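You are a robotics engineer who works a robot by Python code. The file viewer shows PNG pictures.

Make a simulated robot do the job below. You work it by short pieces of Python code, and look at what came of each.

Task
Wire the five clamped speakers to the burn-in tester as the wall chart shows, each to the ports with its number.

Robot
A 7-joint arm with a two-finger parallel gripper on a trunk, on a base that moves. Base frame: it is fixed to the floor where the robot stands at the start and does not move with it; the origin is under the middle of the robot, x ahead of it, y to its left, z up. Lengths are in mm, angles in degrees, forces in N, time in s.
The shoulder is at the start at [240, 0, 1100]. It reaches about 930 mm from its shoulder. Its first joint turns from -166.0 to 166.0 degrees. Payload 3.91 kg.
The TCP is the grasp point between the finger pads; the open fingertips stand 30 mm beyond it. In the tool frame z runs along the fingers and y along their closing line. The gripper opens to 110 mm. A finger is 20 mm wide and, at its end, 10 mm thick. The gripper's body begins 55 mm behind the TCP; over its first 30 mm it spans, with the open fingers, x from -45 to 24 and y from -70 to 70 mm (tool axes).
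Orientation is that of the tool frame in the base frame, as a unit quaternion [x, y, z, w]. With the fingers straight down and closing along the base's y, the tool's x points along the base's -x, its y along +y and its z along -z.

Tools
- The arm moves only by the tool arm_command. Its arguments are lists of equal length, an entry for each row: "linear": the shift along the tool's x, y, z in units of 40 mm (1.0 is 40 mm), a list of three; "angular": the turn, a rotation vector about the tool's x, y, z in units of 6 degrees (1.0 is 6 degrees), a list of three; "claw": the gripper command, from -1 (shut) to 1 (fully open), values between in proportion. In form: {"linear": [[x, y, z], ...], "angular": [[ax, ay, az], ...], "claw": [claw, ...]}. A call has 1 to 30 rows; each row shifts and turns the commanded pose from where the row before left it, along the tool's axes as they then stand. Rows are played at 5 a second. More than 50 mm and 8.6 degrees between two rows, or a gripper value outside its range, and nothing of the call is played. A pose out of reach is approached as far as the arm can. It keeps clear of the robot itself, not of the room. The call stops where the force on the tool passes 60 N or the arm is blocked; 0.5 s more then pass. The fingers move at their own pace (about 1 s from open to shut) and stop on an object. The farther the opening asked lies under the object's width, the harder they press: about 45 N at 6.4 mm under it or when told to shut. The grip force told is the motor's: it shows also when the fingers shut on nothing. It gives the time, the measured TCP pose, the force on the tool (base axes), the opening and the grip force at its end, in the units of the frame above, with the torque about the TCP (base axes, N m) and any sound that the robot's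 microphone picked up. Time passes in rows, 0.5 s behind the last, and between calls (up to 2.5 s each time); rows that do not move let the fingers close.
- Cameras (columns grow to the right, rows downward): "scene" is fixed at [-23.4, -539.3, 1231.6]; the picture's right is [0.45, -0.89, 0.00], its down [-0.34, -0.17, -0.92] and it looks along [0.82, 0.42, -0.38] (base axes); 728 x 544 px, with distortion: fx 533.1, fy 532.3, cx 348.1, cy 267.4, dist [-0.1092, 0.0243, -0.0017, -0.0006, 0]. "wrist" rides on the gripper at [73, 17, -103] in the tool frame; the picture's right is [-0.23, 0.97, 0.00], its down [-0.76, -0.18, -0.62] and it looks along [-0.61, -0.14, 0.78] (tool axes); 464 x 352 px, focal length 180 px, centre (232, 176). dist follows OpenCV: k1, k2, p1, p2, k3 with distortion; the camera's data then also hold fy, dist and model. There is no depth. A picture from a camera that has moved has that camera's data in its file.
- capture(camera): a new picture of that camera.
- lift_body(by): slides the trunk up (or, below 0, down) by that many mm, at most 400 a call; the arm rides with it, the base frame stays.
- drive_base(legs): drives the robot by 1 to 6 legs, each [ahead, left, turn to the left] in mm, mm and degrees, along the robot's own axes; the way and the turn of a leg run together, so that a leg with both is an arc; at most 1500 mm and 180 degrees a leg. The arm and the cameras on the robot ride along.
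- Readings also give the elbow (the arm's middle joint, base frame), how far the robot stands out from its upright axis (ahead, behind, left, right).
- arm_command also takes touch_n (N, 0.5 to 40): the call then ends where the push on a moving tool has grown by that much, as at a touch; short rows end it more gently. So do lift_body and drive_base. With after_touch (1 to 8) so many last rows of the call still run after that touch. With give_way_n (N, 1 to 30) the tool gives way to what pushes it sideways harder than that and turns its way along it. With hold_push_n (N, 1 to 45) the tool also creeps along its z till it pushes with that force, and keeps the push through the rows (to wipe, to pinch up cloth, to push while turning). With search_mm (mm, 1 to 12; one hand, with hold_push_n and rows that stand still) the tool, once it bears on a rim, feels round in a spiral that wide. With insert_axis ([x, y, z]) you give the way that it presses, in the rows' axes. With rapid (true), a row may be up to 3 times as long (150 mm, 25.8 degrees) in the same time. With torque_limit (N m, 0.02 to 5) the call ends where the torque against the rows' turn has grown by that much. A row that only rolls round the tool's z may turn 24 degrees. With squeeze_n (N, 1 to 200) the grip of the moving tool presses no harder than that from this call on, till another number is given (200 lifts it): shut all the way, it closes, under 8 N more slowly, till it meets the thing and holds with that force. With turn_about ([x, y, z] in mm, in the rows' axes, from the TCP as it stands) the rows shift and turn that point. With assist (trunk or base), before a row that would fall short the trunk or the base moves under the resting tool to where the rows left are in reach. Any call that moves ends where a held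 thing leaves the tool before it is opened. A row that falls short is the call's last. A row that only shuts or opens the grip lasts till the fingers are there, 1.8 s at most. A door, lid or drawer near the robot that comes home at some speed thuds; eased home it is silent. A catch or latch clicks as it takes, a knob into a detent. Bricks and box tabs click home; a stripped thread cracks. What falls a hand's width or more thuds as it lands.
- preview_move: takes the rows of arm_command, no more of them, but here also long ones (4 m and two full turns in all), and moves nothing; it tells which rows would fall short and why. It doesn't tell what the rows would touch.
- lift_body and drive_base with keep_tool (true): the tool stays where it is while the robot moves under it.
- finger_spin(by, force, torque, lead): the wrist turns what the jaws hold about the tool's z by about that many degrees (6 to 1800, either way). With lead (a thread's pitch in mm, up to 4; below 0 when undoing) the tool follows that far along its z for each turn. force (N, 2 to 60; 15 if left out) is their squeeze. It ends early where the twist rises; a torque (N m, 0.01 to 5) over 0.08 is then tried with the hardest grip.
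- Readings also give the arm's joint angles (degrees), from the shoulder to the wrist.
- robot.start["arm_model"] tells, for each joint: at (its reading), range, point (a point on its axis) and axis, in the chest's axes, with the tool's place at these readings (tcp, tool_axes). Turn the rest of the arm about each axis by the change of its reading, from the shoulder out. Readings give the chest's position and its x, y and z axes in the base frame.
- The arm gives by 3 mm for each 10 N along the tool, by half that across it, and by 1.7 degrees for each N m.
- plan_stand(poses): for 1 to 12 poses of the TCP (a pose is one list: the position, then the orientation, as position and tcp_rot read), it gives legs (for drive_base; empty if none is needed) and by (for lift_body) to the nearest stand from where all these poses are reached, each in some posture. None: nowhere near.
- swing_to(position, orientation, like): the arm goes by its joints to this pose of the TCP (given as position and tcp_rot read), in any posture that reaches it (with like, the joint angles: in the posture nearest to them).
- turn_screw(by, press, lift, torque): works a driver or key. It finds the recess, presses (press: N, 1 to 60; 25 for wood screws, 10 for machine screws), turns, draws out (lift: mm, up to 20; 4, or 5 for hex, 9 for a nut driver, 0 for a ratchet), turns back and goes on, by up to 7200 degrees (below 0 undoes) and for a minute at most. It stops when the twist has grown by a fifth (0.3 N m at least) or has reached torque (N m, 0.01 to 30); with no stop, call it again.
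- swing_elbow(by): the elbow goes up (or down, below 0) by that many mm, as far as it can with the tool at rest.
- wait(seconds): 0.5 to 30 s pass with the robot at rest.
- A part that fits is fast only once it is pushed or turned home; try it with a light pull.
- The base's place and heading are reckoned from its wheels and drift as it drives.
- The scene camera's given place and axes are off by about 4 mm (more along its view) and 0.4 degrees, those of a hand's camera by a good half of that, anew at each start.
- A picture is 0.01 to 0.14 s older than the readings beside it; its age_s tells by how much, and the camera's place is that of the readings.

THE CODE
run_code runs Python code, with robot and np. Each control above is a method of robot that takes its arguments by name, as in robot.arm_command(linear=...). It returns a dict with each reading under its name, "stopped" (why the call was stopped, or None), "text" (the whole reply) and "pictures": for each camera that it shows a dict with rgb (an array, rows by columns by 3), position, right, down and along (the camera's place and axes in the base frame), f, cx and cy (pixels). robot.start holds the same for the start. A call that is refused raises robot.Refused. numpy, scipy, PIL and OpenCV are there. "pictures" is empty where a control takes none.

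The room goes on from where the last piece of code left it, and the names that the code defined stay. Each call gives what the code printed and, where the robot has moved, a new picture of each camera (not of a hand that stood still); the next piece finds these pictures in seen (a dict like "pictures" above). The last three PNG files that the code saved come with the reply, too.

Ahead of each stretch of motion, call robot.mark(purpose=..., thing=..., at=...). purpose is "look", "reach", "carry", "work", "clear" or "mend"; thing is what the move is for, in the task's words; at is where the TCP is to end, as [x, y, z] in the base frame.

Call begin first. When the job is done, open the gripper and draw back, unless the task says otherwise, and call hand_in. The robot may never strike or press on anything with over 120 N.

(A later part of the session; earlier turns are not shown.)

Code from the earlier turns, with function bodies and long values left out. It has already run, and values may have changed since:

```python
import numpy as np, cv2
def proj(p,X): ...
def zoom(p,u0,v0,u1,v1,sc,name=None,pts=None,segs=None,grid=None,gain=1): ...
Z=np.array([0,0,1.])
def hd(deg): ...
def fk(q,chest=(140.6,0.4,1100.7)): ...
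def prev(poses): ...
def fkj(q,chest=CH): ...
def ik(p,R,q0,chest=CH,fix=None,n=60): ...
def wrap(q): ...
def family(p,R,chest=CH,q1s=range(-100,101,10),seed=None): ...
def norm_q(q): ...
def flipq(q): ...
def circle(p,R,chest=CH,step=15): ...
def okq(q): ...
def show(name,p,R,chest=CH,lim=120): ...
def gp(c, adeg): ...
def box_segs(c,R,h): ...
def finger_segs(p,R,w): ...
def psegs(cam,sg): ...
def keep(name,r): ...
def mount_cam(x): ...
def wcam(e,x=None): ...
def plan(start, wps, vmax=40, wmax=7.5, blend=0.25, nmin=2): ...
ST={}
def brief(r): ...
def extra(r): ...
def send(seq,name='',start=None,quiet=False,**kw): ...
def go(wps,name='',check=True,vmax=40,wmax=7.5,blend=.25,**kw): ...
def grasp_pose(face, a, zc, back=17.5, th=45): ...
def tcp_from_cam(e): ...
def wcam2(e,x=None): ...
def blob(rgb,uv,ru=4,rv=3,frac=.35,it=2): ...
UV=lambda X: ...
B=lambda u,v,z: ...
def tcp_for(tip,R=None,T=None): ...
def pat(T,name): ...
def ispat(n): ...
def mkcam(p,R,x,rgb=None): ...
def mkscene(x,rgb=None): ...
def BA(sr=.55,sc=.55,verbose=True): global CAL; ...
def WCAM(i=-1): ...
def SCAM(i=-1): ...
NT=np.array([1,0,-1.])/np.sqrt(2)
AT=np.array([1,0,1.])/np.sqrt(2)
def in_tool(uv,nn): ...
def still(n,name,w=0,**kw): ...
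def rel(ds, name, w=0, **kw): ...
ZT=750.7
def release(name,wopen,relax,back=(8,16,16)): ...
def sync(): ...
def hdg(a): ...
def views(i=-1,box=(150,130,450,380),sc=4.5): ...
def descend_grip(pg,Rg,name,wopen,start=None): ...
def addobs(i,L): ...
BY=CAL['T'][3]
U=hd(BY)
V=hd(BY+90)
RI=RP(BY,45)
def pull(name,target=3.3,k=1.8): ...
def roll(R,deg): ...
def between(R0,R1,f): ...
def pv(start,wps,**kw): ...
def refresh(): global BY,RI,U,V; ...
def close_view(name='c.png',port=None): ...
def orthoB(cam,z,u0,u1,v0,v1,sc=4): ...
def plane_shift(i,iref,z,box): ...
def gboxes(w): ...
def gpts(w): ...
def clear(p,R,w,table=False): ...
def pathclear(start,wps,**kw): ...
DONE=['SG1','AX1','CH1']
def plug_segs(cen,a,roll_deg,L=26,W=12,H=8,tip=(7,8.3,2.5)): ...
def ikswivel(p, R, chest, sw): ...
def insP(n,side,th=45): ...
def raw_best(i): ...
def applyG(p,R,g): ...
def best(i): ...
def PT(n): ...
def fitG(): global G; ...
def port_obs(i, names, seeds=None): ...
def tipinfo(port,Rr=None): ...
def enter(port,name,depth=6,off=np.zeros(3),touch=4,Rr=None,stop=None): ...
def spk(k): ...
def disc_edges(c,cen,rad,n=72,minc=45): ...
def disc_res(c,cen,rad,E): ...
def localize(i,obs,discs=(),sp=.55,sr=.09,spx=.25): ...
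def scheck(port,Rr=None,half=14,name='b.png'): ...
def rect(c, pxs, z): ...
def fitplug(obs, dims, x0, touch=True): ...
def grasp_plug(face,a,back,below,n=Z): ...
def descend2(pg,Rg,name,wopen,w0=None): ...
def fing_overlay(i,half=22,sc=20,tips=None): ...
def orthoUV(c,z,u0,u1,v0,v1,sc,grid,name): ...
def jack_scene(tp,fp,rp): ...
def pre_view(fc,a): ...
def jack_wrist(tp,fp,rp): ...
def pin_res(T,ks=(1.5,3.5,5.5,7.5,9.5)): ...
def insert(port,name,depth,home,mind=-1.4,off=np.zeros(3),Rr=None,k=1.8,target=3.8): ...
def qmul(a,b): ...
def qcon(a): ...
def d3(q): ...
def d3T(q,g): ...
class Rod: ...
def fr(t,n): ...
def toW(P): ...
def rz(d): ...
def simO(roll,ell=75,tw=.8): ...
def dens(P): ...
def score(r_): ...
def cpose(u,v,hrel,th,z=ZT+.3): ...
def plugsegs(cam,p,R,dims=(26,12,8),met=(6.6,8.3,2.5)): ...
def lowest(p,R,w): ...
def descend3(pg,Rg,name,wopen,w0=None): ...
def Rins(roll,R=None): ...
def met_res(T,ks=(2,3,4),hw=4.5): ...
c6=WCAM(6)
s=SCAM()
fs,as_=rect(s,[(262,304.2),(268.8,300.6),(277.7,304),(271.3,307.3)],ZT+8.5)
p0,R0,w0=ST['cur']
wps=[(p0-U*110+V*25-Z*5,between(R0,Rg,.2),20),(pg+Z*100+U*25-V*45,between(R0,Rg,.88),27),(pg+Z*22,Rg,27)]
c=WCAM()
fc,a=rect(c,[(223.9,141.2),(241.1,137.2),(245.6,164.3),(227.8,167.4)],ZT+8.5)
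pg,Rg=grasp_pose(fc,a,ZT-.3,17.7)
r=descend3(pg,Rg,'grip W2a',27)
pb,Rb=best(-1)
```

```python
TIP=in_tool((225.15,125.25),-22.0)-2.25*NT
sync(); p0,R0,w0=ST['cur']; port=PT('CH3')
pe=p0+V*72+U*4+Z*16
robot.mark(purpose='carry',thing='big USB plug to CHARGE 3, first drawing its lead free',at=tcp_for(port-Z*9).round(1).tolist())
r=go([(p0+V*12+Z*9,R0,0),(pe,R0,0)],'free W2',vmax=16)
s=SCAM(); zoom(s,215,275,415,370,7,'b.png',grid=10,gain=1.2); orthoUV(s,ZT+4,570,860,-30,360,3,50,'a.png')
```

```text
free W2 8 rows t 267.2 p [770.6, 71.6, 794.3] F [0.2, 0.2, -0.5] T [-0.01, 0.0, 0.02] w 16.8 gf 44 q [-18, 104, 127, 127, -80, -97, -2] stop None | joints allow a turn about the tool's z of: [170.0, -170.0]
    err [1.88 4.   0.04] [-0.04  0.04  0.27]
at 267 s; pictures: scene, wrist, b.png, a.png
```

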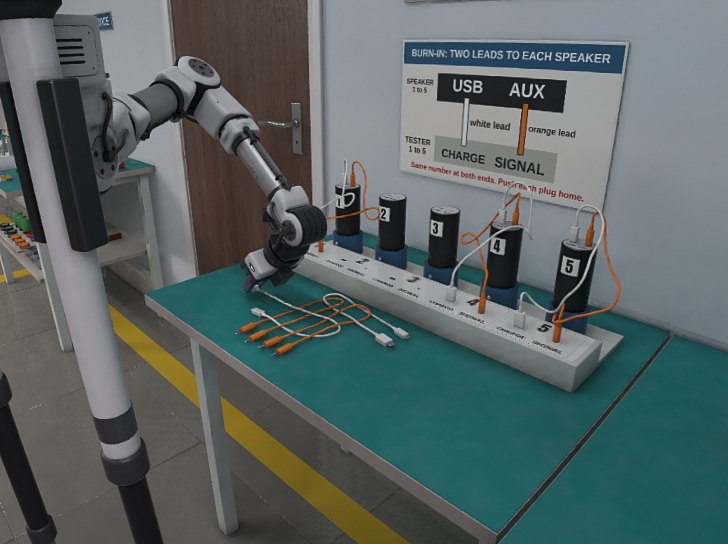

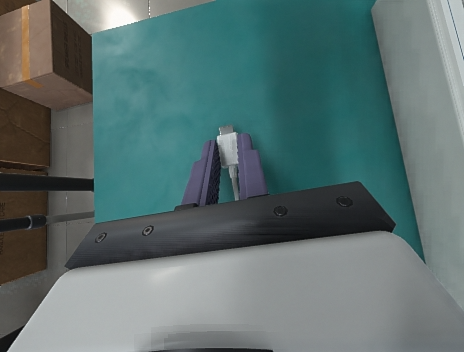

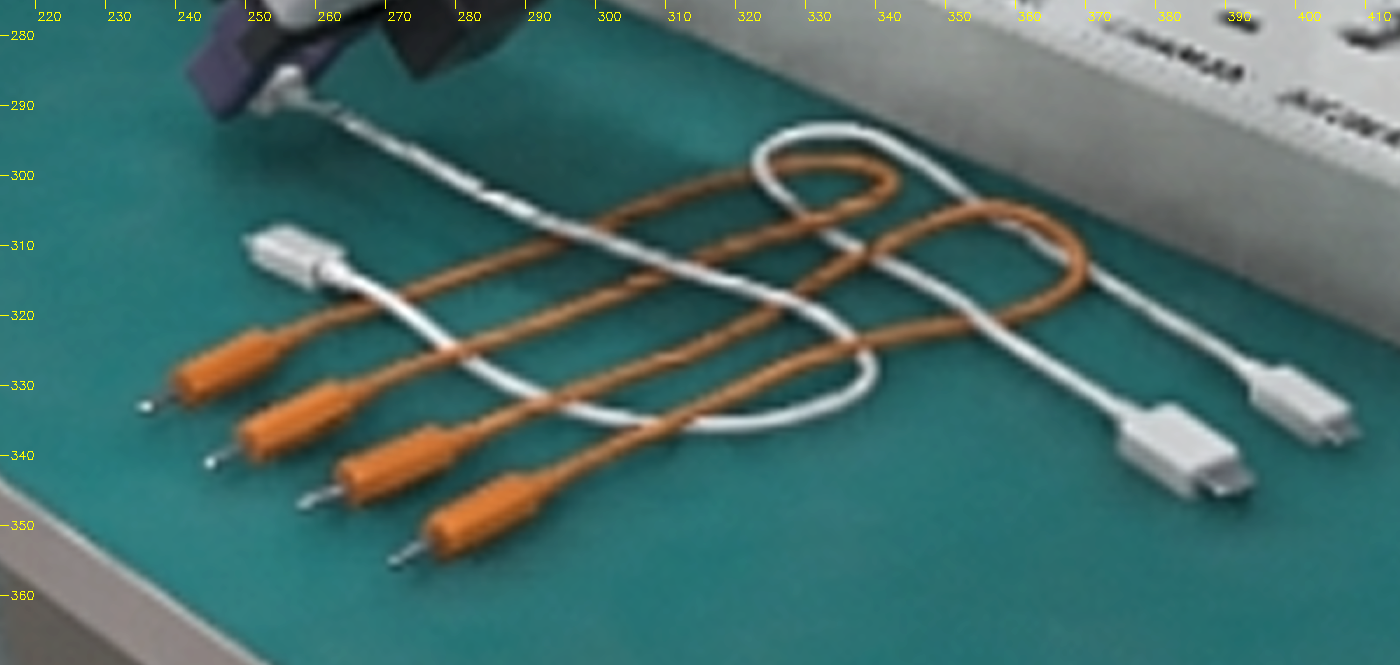

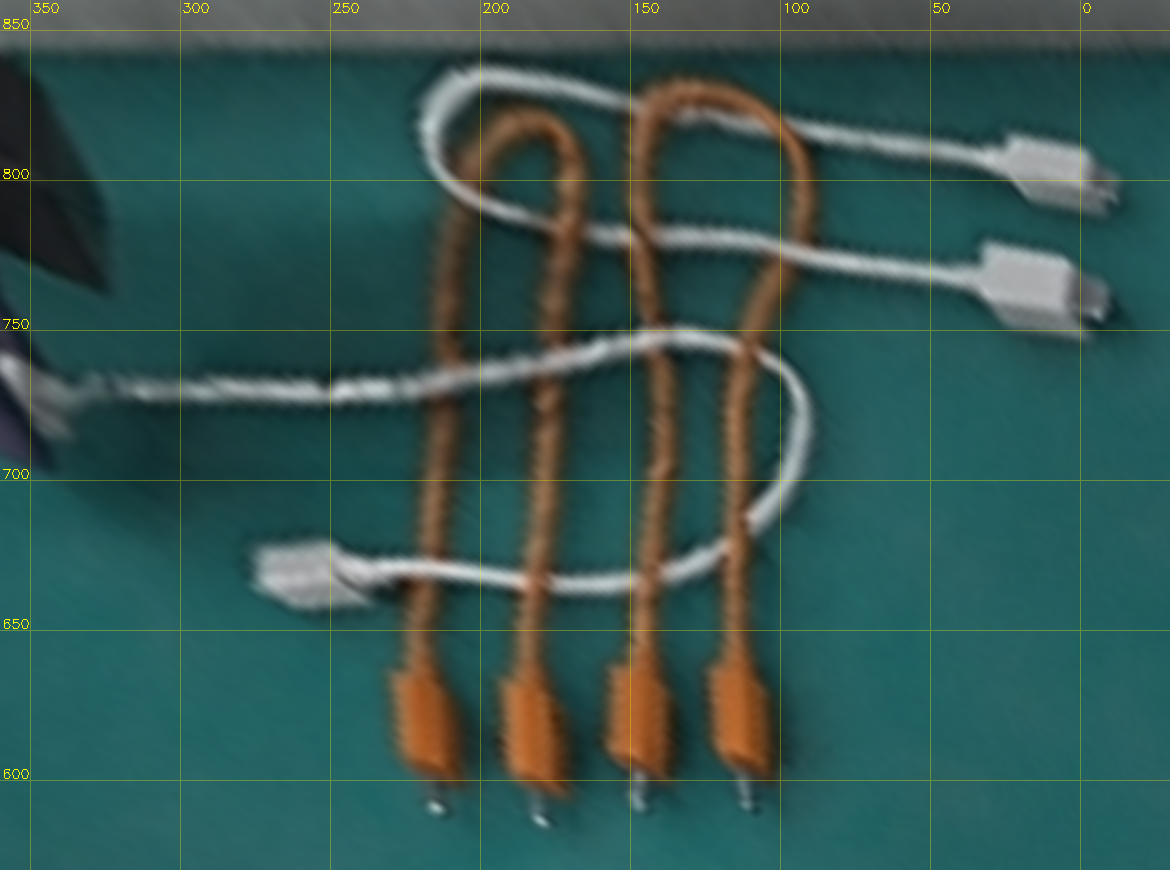

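```python
sync(); p0,R0,w0=ST['cur']
r=go([(p0+V*56+U*4-Z*3,R0,0)],'free W2 b',vmax=16)
s=SCAM(); zoom(s,215,265,415,370,7,'b.png',grid=10,gain=1.2); orthoUV(s,ZT+4,570,860,-30,360,3,50,'a.png')
```

```text
free W2 b 6 rows t 268.6 p [791.5, 122.5, 790.8] F [0.3, -0.4, -0.7] T [-0.02, 0.01, -0.02] w 16.8 gf 45 q [-25, 106, 131, 128, -75, -93, 3] stop None | joints allow a turn about the tool's z of: [170.0, -180.0]
    err [-0.21  2.96  0.25] [-0.01  0.05  0.25]
at 269 s; pictures: scene, wrist, b.png, a.png
```

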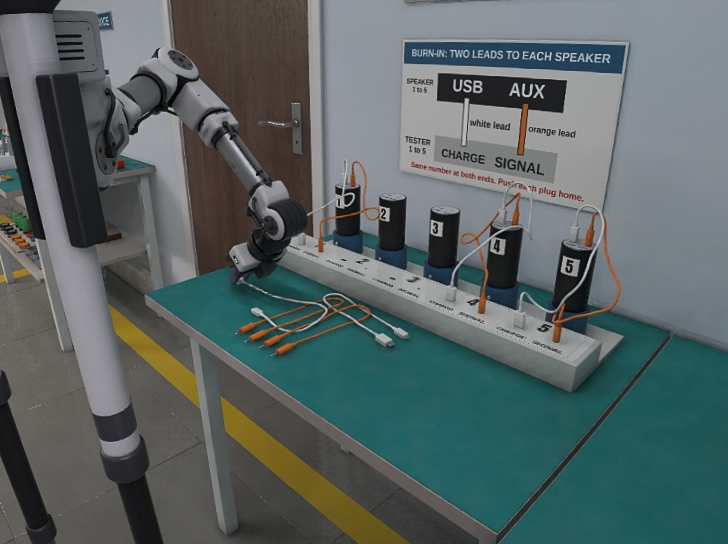

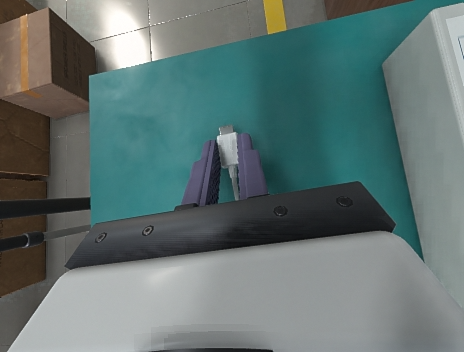

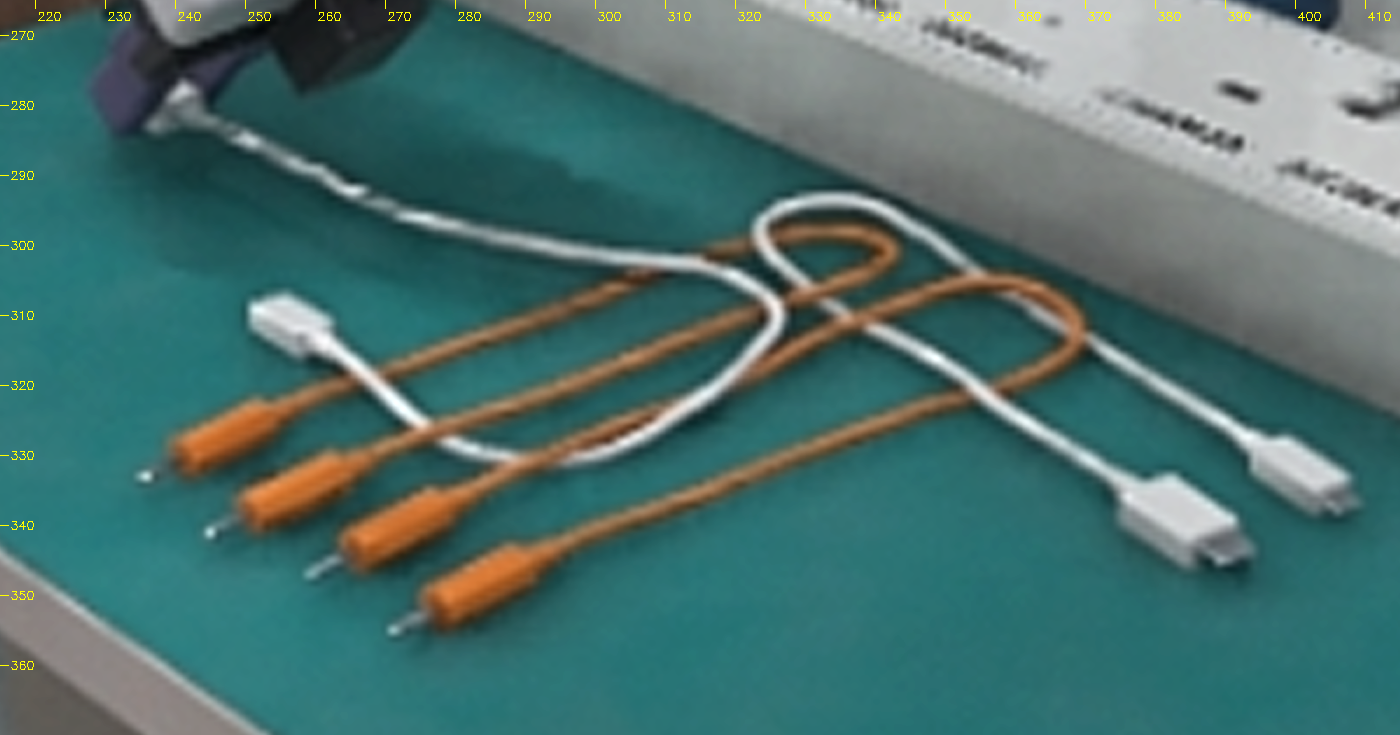

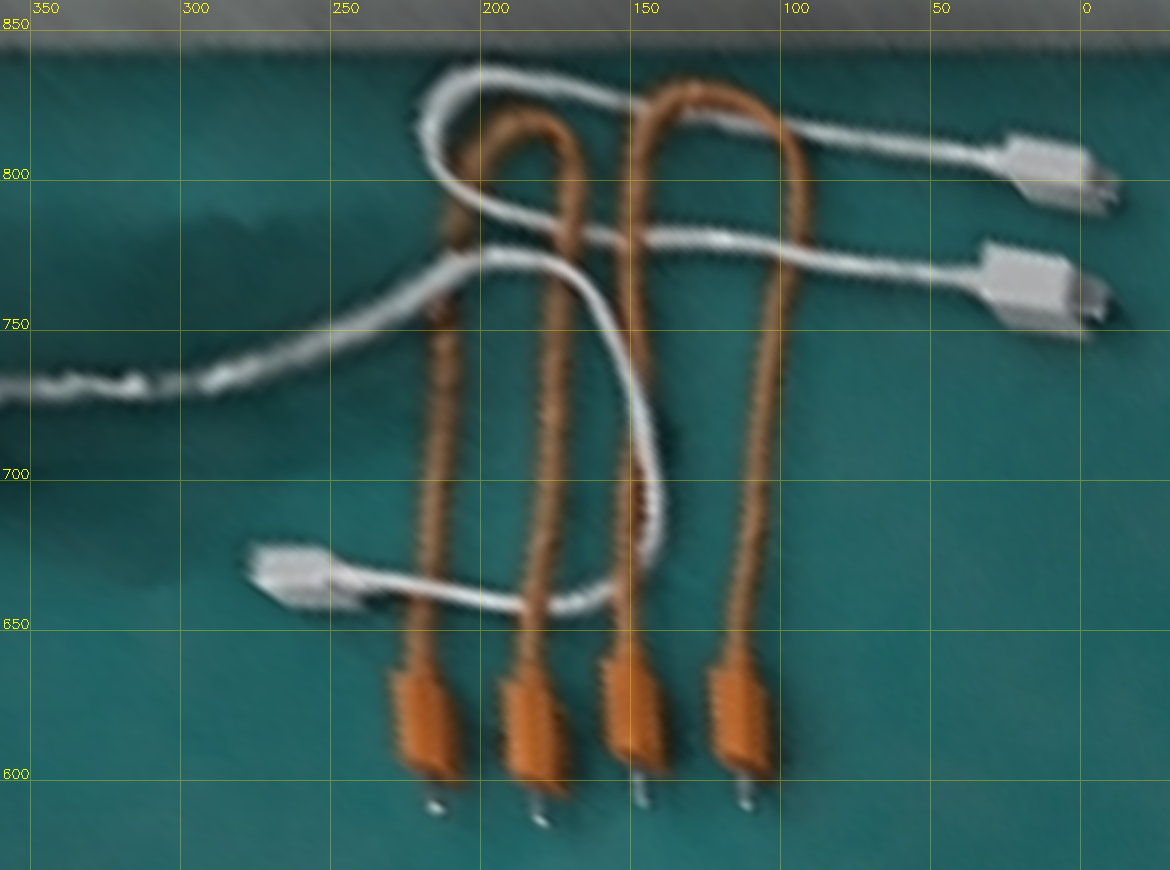

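```python
sync(); p0,R0,w0=ST['cur']; pe=tcp_for(port+Z*12)
wps=[(p0+Z*55-V*25+U*10,between(R0,RI,.12),0),(B(790,190,895),between(R0,RI,.68),0),(pe+Z*22-U*22,between(R0,RI,.98),0),(pe,RI,0)]
print(pathclear(ST['cur'],wps))
robot.mark(purpose='carry',thing='big USB plug to CHARGE 3',at=tcp_for(port-Z*9).round(1).tolist())
r=go(wps,'to CH3',wmax=8); tipinfo(port)
c=WCAM(); pb,Rb=best(-1); zoom(c,130,40,420,180,4,'a.png',grid=10,pts=proj(c,np.array([PT(n) for n in('CH3','SG3','SG2','CH2')]+[pb+Rb@TIP])))
zoom(SCAM(),225,210,485,380,5.2,'c.png',grid=20); scheck(port)
```

```text
(19, 18, (24.4, 'tester', np.str_('tipL')))
to CH3 18 rows t 272.8 p [864.7, -172.0, 850.7] F [0.5, -0.5, -0.9] T [0.01, 0.02, -0.03] w 16.8 gf 45 q [-22, 85, 105, 126, -32, -81, -94] stop None | joints allow a turn about the tool's z of: [300.0, -140.0]
    err [ 4.12  2.7  -1.74] [0.   0.08 0.37]
   tip-port [ 1.66 -0.07  9.85] rot [-0.05  0.12  0.18]
   scene tip [393.03 273.54] port [392.3  278.28] per U,V,Z [[0.33, -0.14], [-0.38, -0.14], [0.02, -0.46]]
at 273 s; pictures: scene, wrist, a.png, c.png, b.png
```

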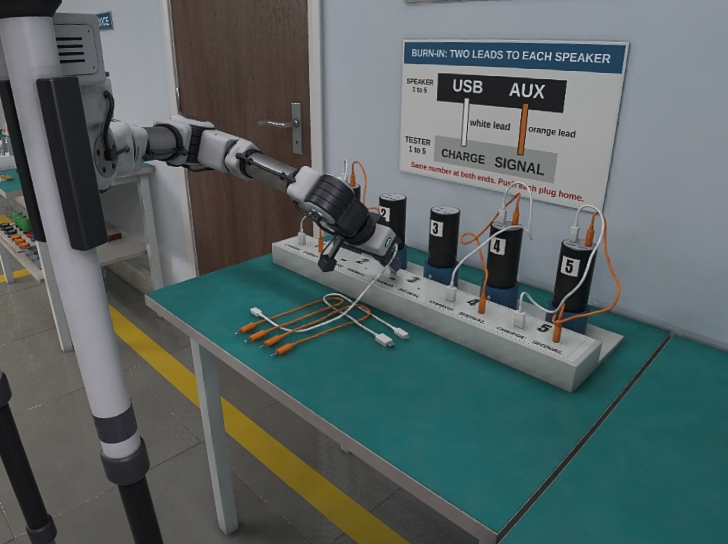

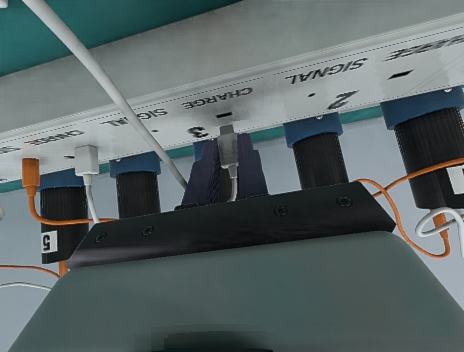

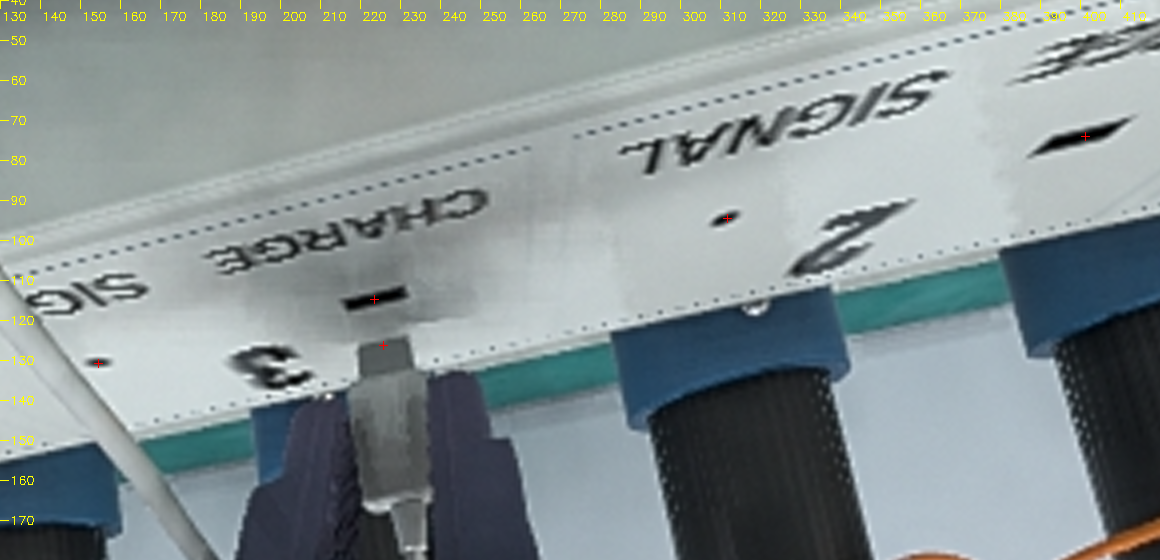

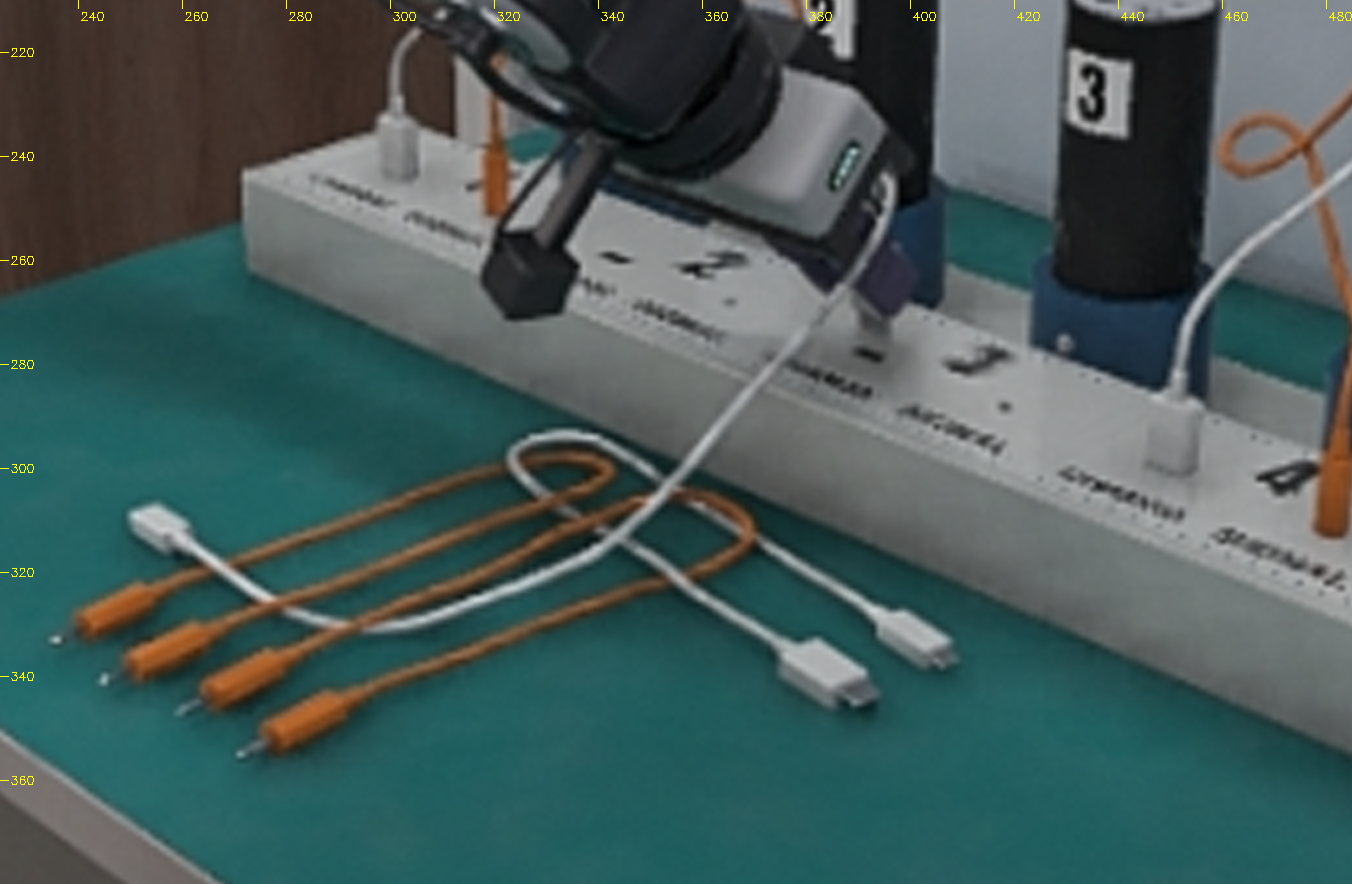

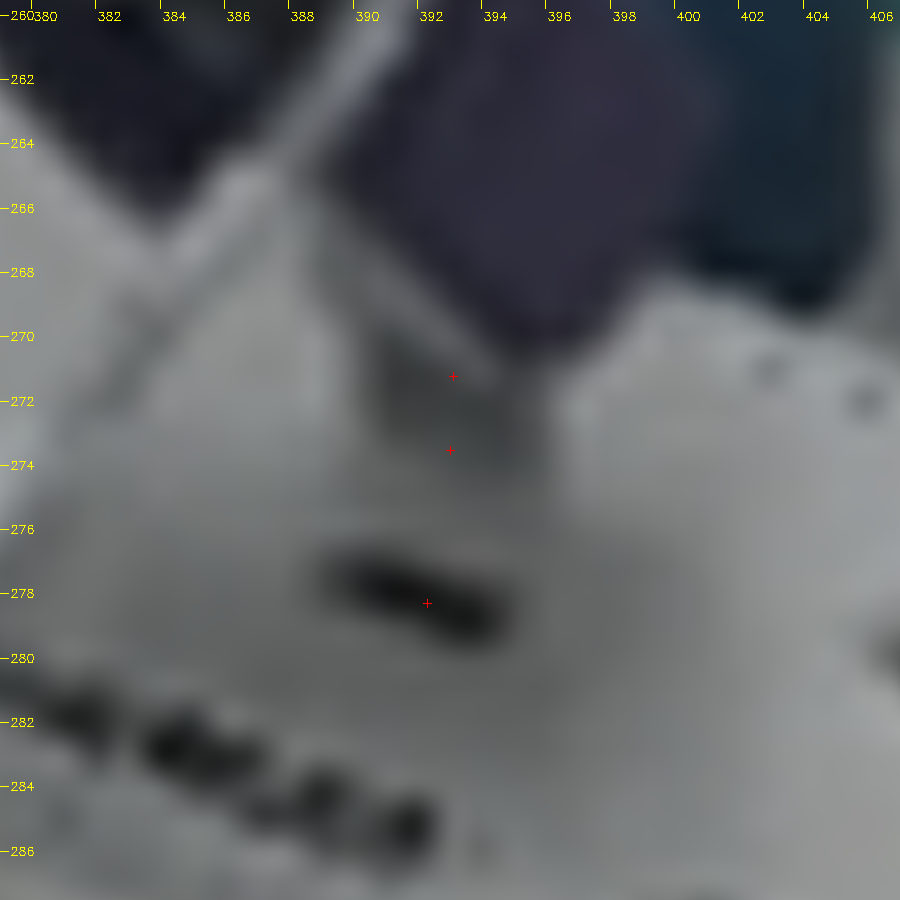

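```python
obs=port_obs(-1,['CH3','SG3','SG2','CH2']); localize(-1,obs); TIP=in_tool((225.2,125.0),-22.3)-2.25*NT; d=tipinfo(port)
pb,Rb=best(-1); print(proj(SCAM(),pb+Rb@(TIP-AT*3)))
assert abs(d[0])<3.5 and abs(d[1])<3
robot.mark(purpose='work',thing='big USB plug into CHARGE 3',at=tcp_for(port-Z*9).round(1).tolist())
insert(port,'CH3',6.5,-9,k=2.0,target=4)
```

```text
loc [-0.13  0.43  0.1 ] [ 0.02 -0.    0.1 ] CH3(-0.5,0.2) SG3(0.4,-0.1) SG2(-0.0,0.0) CH2(0.2,-0.0) {} cost 4.3
   tip-port [1.83 0.46 9.61] rot [-0.03  0.11  0.28]
[392.93 272.17]
enter CH3 10 rows t 275.3 p [863.2, -172.2, 836.9] F [1.5, 1.5, -0.3] T [0.0, 0.01, 0.01] w 16.8 gf 45 q [-22, 84, 106, 125, -30, -81, -94] stop stopped in row 10: the force on the tool changed by as much as was asked; the commanded pose now lies on the row's line, as far along as the tool got | joints allow a turn about the tool's z of: [300.0, -140.0] | stopped in row 10: the force on the tool changed by as much as was asked; the commanded pose now lies on the row's line, as far along as the tool got
    err [2.92 2.44 2.12] [ 0.05 -0.08 -0.1 ]
   tip-port [ 0.28 -0.76 -2.28] rot [-0.01 -0.07 -0.34]
push CH3 t 276.8 p [861.9, -171.3, 832.1] F [0.2, 1.6, 16.3] T [-0.07, -0.36, 0.1] w 16.8 gf 45 q [-22, 83, 108, 125, -27, -81, -95] stop None | mean force: [1.05, 1.91, 10.49] | joints allow a turn about the tool's z of: [310.0, -140.0] | heard: snap
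   tip-port [ 0.29 -0.26 -8.38] rot [-0.34 -1.12 -0.12]
pull CH3 t 277.9 p [862.4, -171.7, 832.5] F [1.5, 1.8, -2.7] T [0.06, -0.01, 0.08] w 16.8 gf 45 q [-22, 83, 107, 125, -28, -81, -94] stop None | mean force: [2.16, 1.32, -2.24] | joints allow a turn about the tool's z of: [310.0, -140.0]
   tip-port [ 0.73 -0.02 -7.92] rot [ 0.01 -0.36 -0.01]
at 278 s; pictures: scene, wrist, a.png
```

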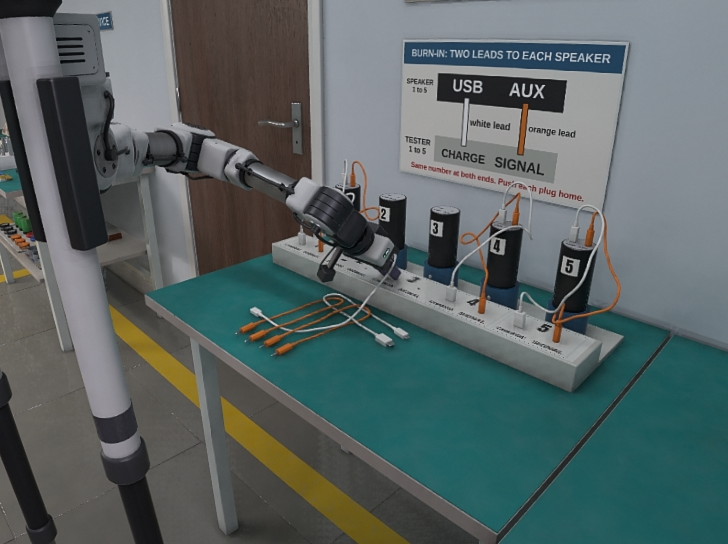

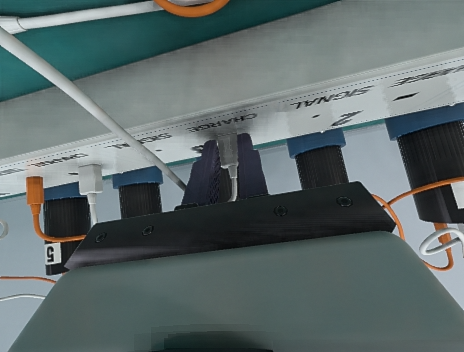

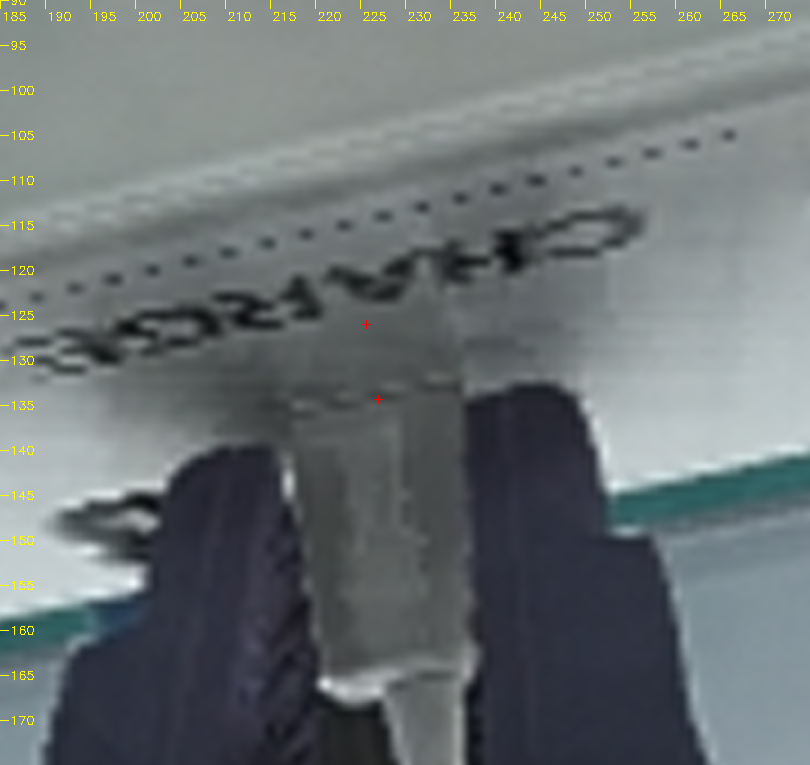

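```python
r=release('big USB plug in CHARGE 3',24,1.2,back=(8,18,22)); DONE.append('CH3')
s=SCAM(); zoom(s,225,230,445,380,6.2,'b.png',grid=10,gain=1.2); zoom(WCAM(),0,0,340,220,4,'a.png',grid=20); zoom(s,228,310,308,365,15,'c.png',grid=5)
```

```text
release t 279.8 p [828.2, -160.8, 866.9] F [-0.2, 0.1, -0.1] T [-0.01, 0.01, 0.0] w 23.8 gf 0 q [-23, 85, 104, 132, -32, -87, -96] stop None | joints allow a turn about the tool's z of: [300.0, -140.0]
at 280 s; pictures: scene, wrist, b.png, a.png, c.png
```

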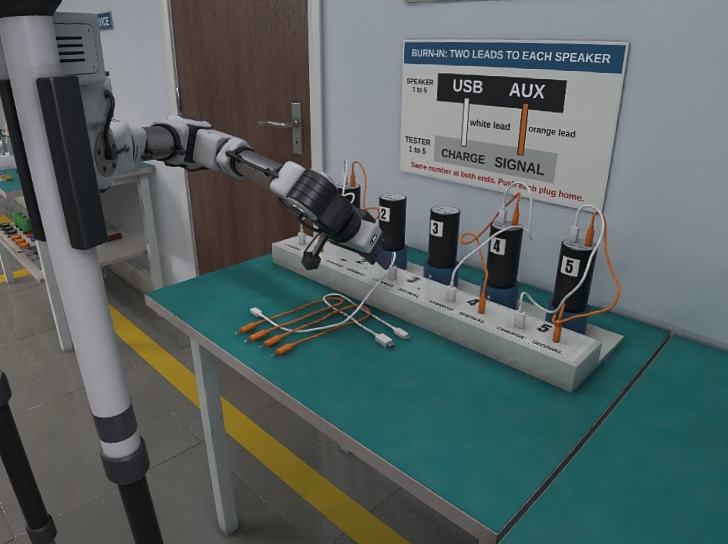

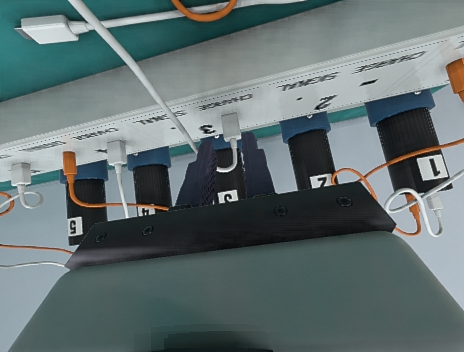

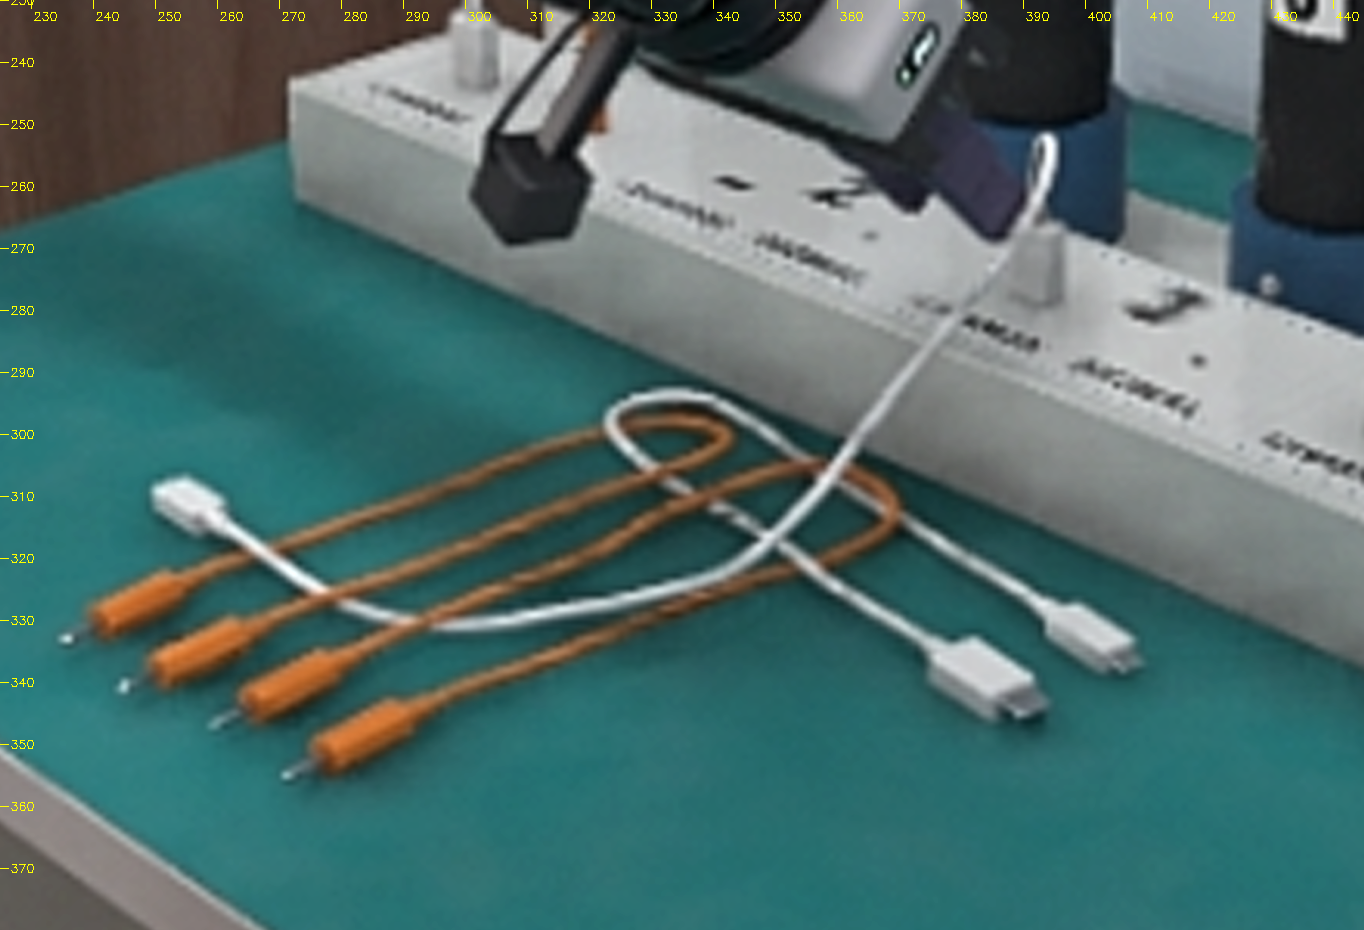

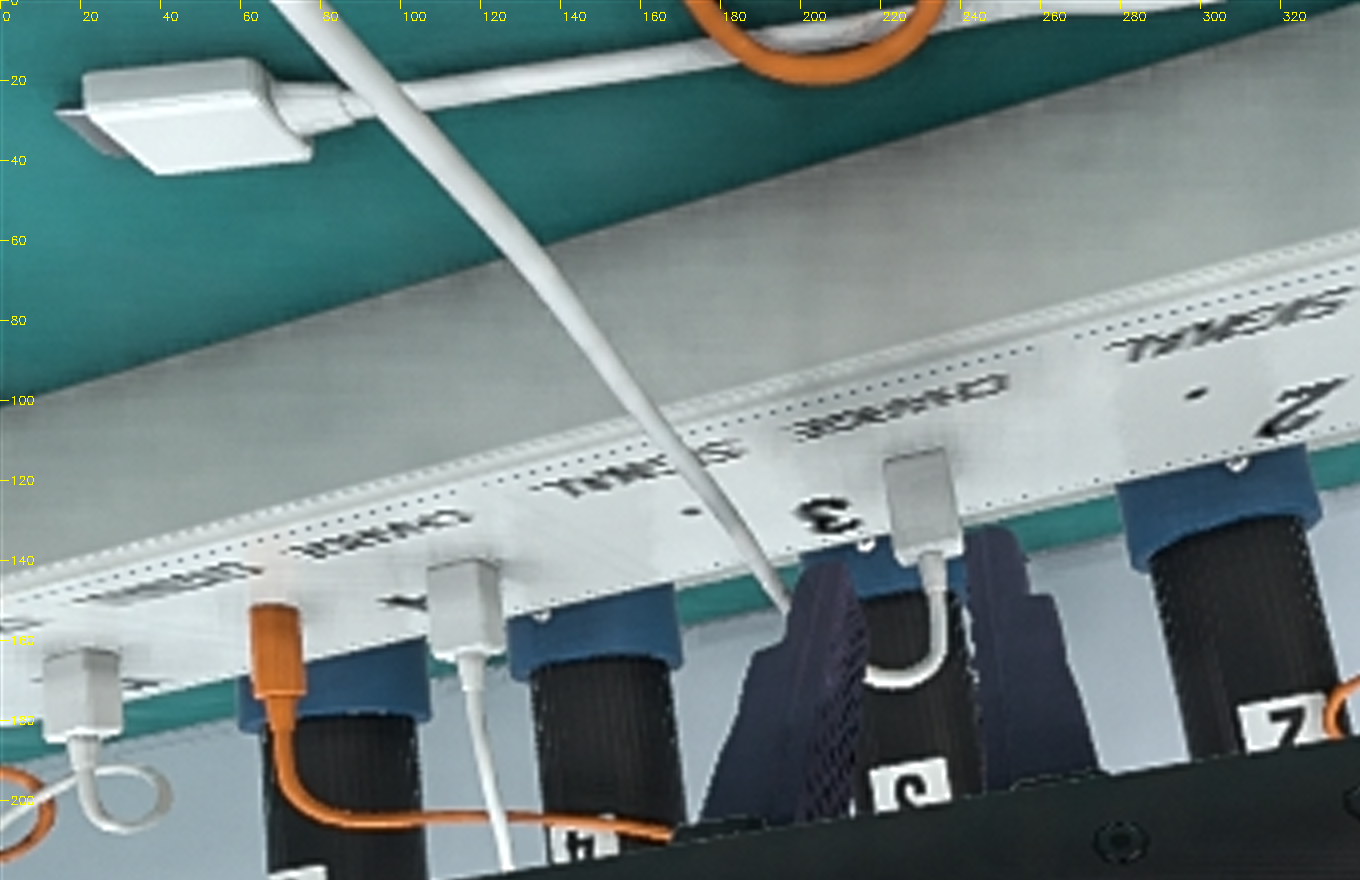

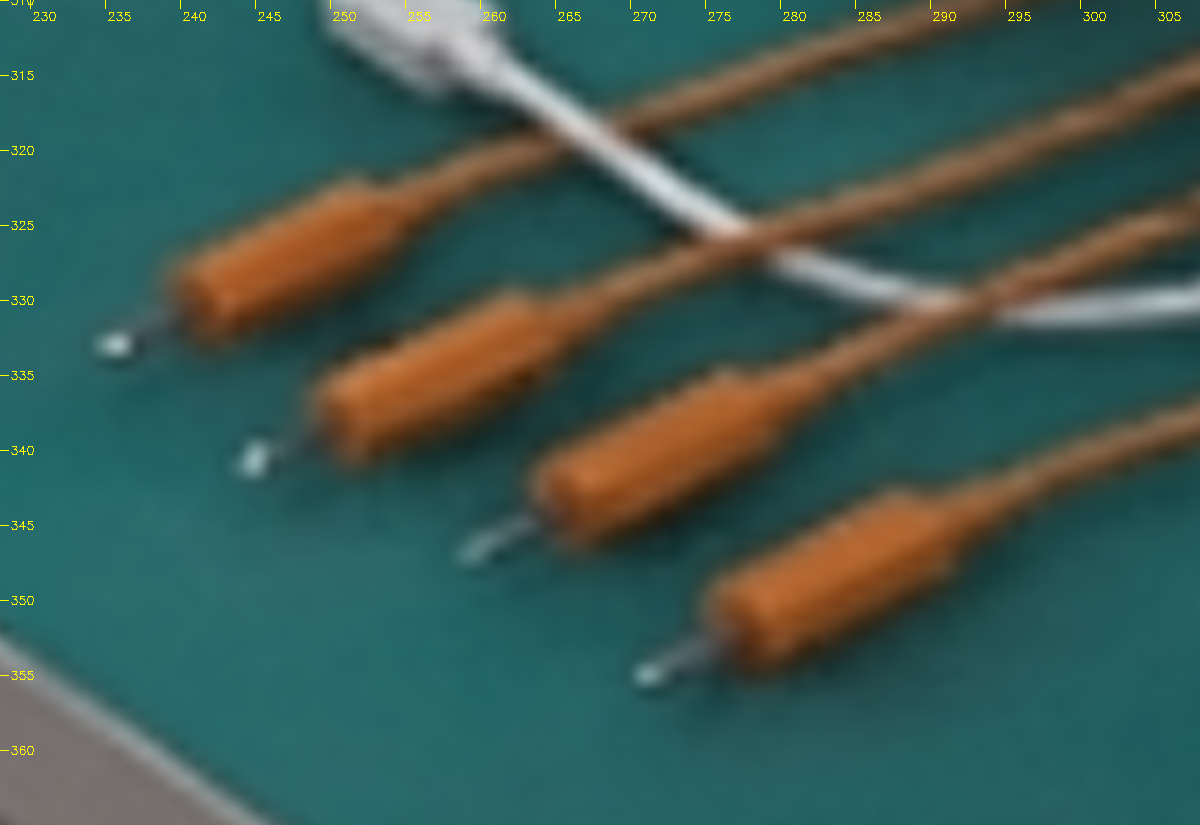

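```python
fc,a=jack_scene((244.7,340.8),(250.6,337.8),(268,330.2))
pg,Rg=grasp_pose(fc,a,ZT,18.5)
sync(); p0,R0,w0=ST['cur']
wps=[(p0-U*45+Z*35+V*8,between(R0,Rg,.12),22),(pg+Z*85+U*30,between(R0,Rg,.85),22),(pg+Z*21,Rg,22)]
print(pathclear(ST['cur'],wps))
robot.mark(purpose='reach',thing='orange lead for speaker 2, tester end',at=pg.round(1).tolist())
r=go(wps,'to O2a'); print(UV(np.array(r['elbow'])))
pre_view(fc,a)
```

```text
jack [611.85 -18.15 756.  ] [625.01 -21.21 756.  ] [661.49 -33.2  756.  ] 163.13350041770084
(15, 0, (44.8, 'CH3', np.str_('tipL')))
to O2a 15 rows t 283.2 p [660.4, -28.3, 799.6] F [-0.2, 0.1, -0.4] T [-0.01, -0.04, -0.01] w 22.9 gf 0 q [-32, 77, 107, 117, -113, -97, -70] stop None | joints allow a turn about the tool's z of: [240.0, -130.0]
    err [ 4.03  2.88 -0.38] [ 0.01  0.3  -0.05]
[ 625.39  508.51 1008.6 ]
at 283 s; pictures: scene, wrist, a.png
```

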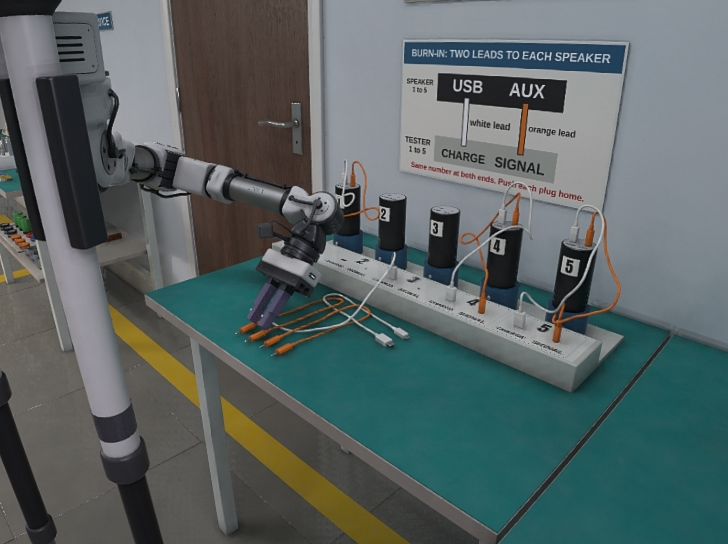

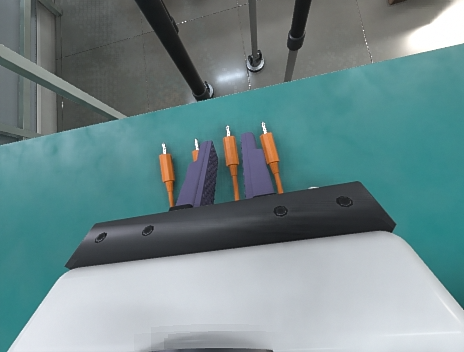

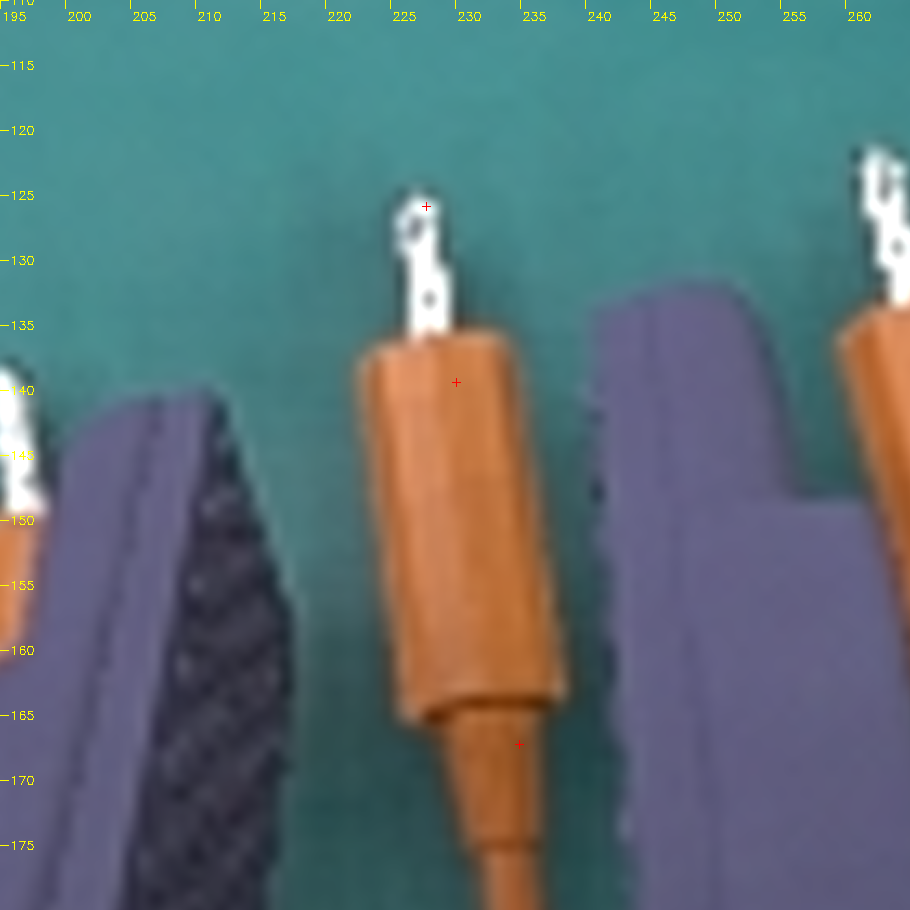

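```python
fc,a=jack_wrist((227.0,124.7),(228.5,136.0),(232.3,163.8))
pg,Rg=grasp_pose(fc,a,ZT-.2,18.5); print(pg-best(-1)[0])
assert np.linalg.norm((pg-best(-1)[0])[:2])<7
r=descend3(pg,Rg,'grip O2a',22); pb,Rb=best(-1); print('corner',(pb+Rb@np.array([-10,0,30]))[2]-ZT)
close_view('a.png')
```

```text
jack [610.3  -17.79 756.  ] [622.53 -21.55 759.2 ] [648.44 -30.39 759.2 ] 161.16916025191625 161.71518772160547
[ -4.51  -0.31 -20.75]
grip O2a 7 rows t 285.3 p [655.3, -27.9, 779.1] F [-0.7, -0.4, 0.3] T [0.02, 0.02, 0.03] w 10.6 gf 45 q [-32, 75, 109, 117, -110, -96, -70] stop None | mean force: [-0.09, 0.17, -0.34] | joints allow a turn about the tool's z of: [240.0, -130.0]
    err [1.3  4.39 0.32] [ 0.42 -0.04  0.32]
corner 0.3021387570928482
at 285 s; pictures: scene, wrist, a.png
```

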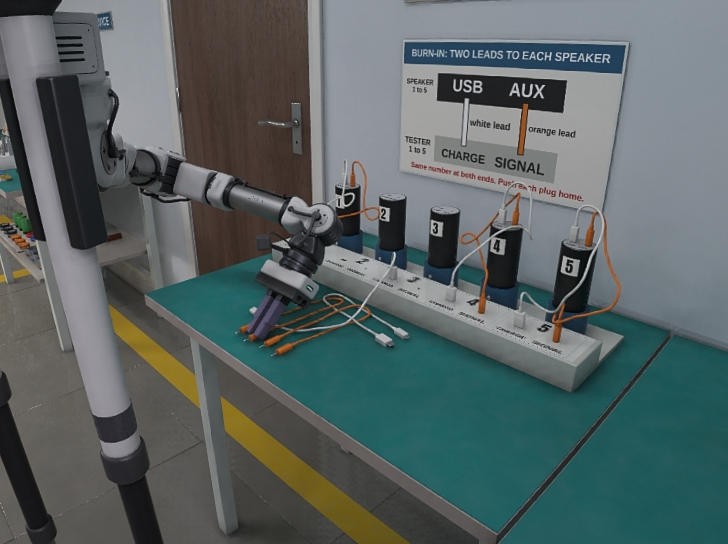

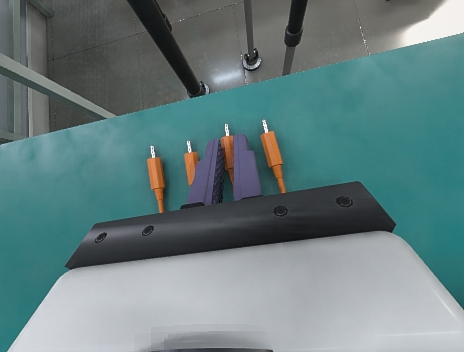

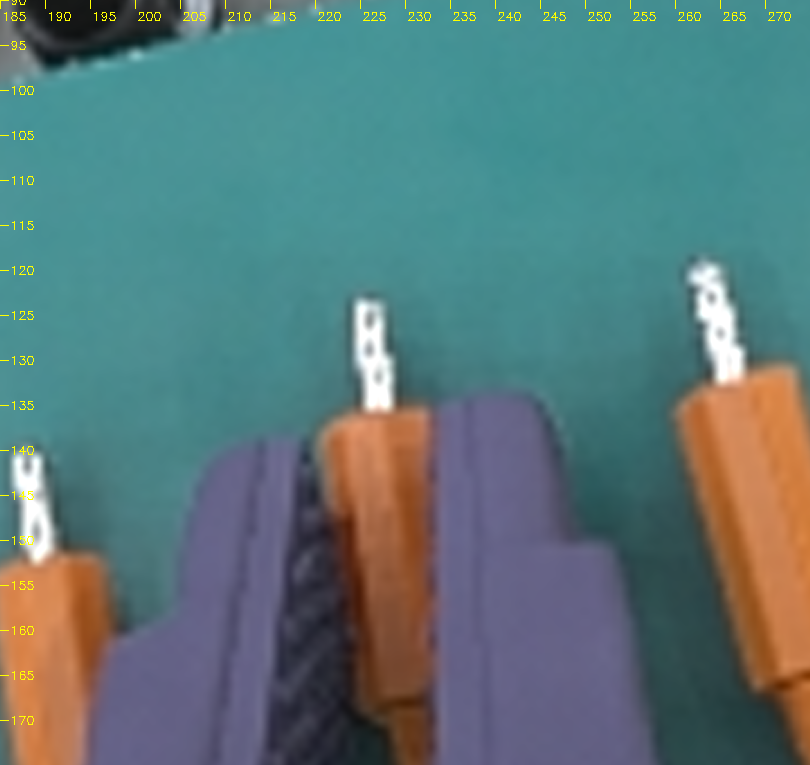

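```python
tpx=(225.7,122.8); TIP=in_tool(tpx,-23.8); print(TIP,TIP@AT-14-28.3)
sync(); p0,R0,w0=ST['cur']; port=PT('SG2'); pe=tcp_for(port+Z*13)
wps=[(p0+Z*55+U*10,between(R0,RI,.08),0),((p0+pe)/2+Z*80,between(R0,RI,.55),0),(pe+Z*26-U*12,between(R0,RI,.97),0),(pe,RI,0)]
print(pathclear(ST['cur'],wps))
robot.mark(purpose='carry',thing='orange lead plug to SIGNAL 2',at=tcp_for(port-Z*14).round(1).tolist())
r=go(wps,'to SG2'); tipinfo(port)
c=WCAM(); pb,Rb=best(-1); zoom(c,130,40,420,180,4,'a.png',grid=10,pts=proj(c,np.array([PT(n) for n in('SG2','CH2')]+[pb+Rb@TIP])))
zoom(SCAM(),225,210,485,380,5.2,'c.png',grid=20); scheck(port)
```

```text
[13.99  0.84 47.65] 1.282369700614094
(16, 15, (28.2, 'tester', np.str_('tipL')))
to SG2 16 rows t 289.0 p [886.3, -100.4, 857.0] F [0.3, 0.4, -0.2] T [0.02, 0.01, 0.02] w 10.6 gf 46 q [-35, 87, 105, 130, -32, -75, -88] stop None | joints allow a turn about the tool's z of: [300.0, -150.0]
    err [1.73 4.82 0.72] [-0.21  0.22  0.03]
   tip-port [-1.45  0.66 14.22] rot [-0.32  0.28 -0.24]
   scene tip [364.76 261.84] port [365.39 268.05] per U,V,Z [[0.33, -0.13], [-0.35, -0.13], [0.01, -0.45]]
at 289 s; pictures: scene, wrist, a.png, c.png, b.png
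```

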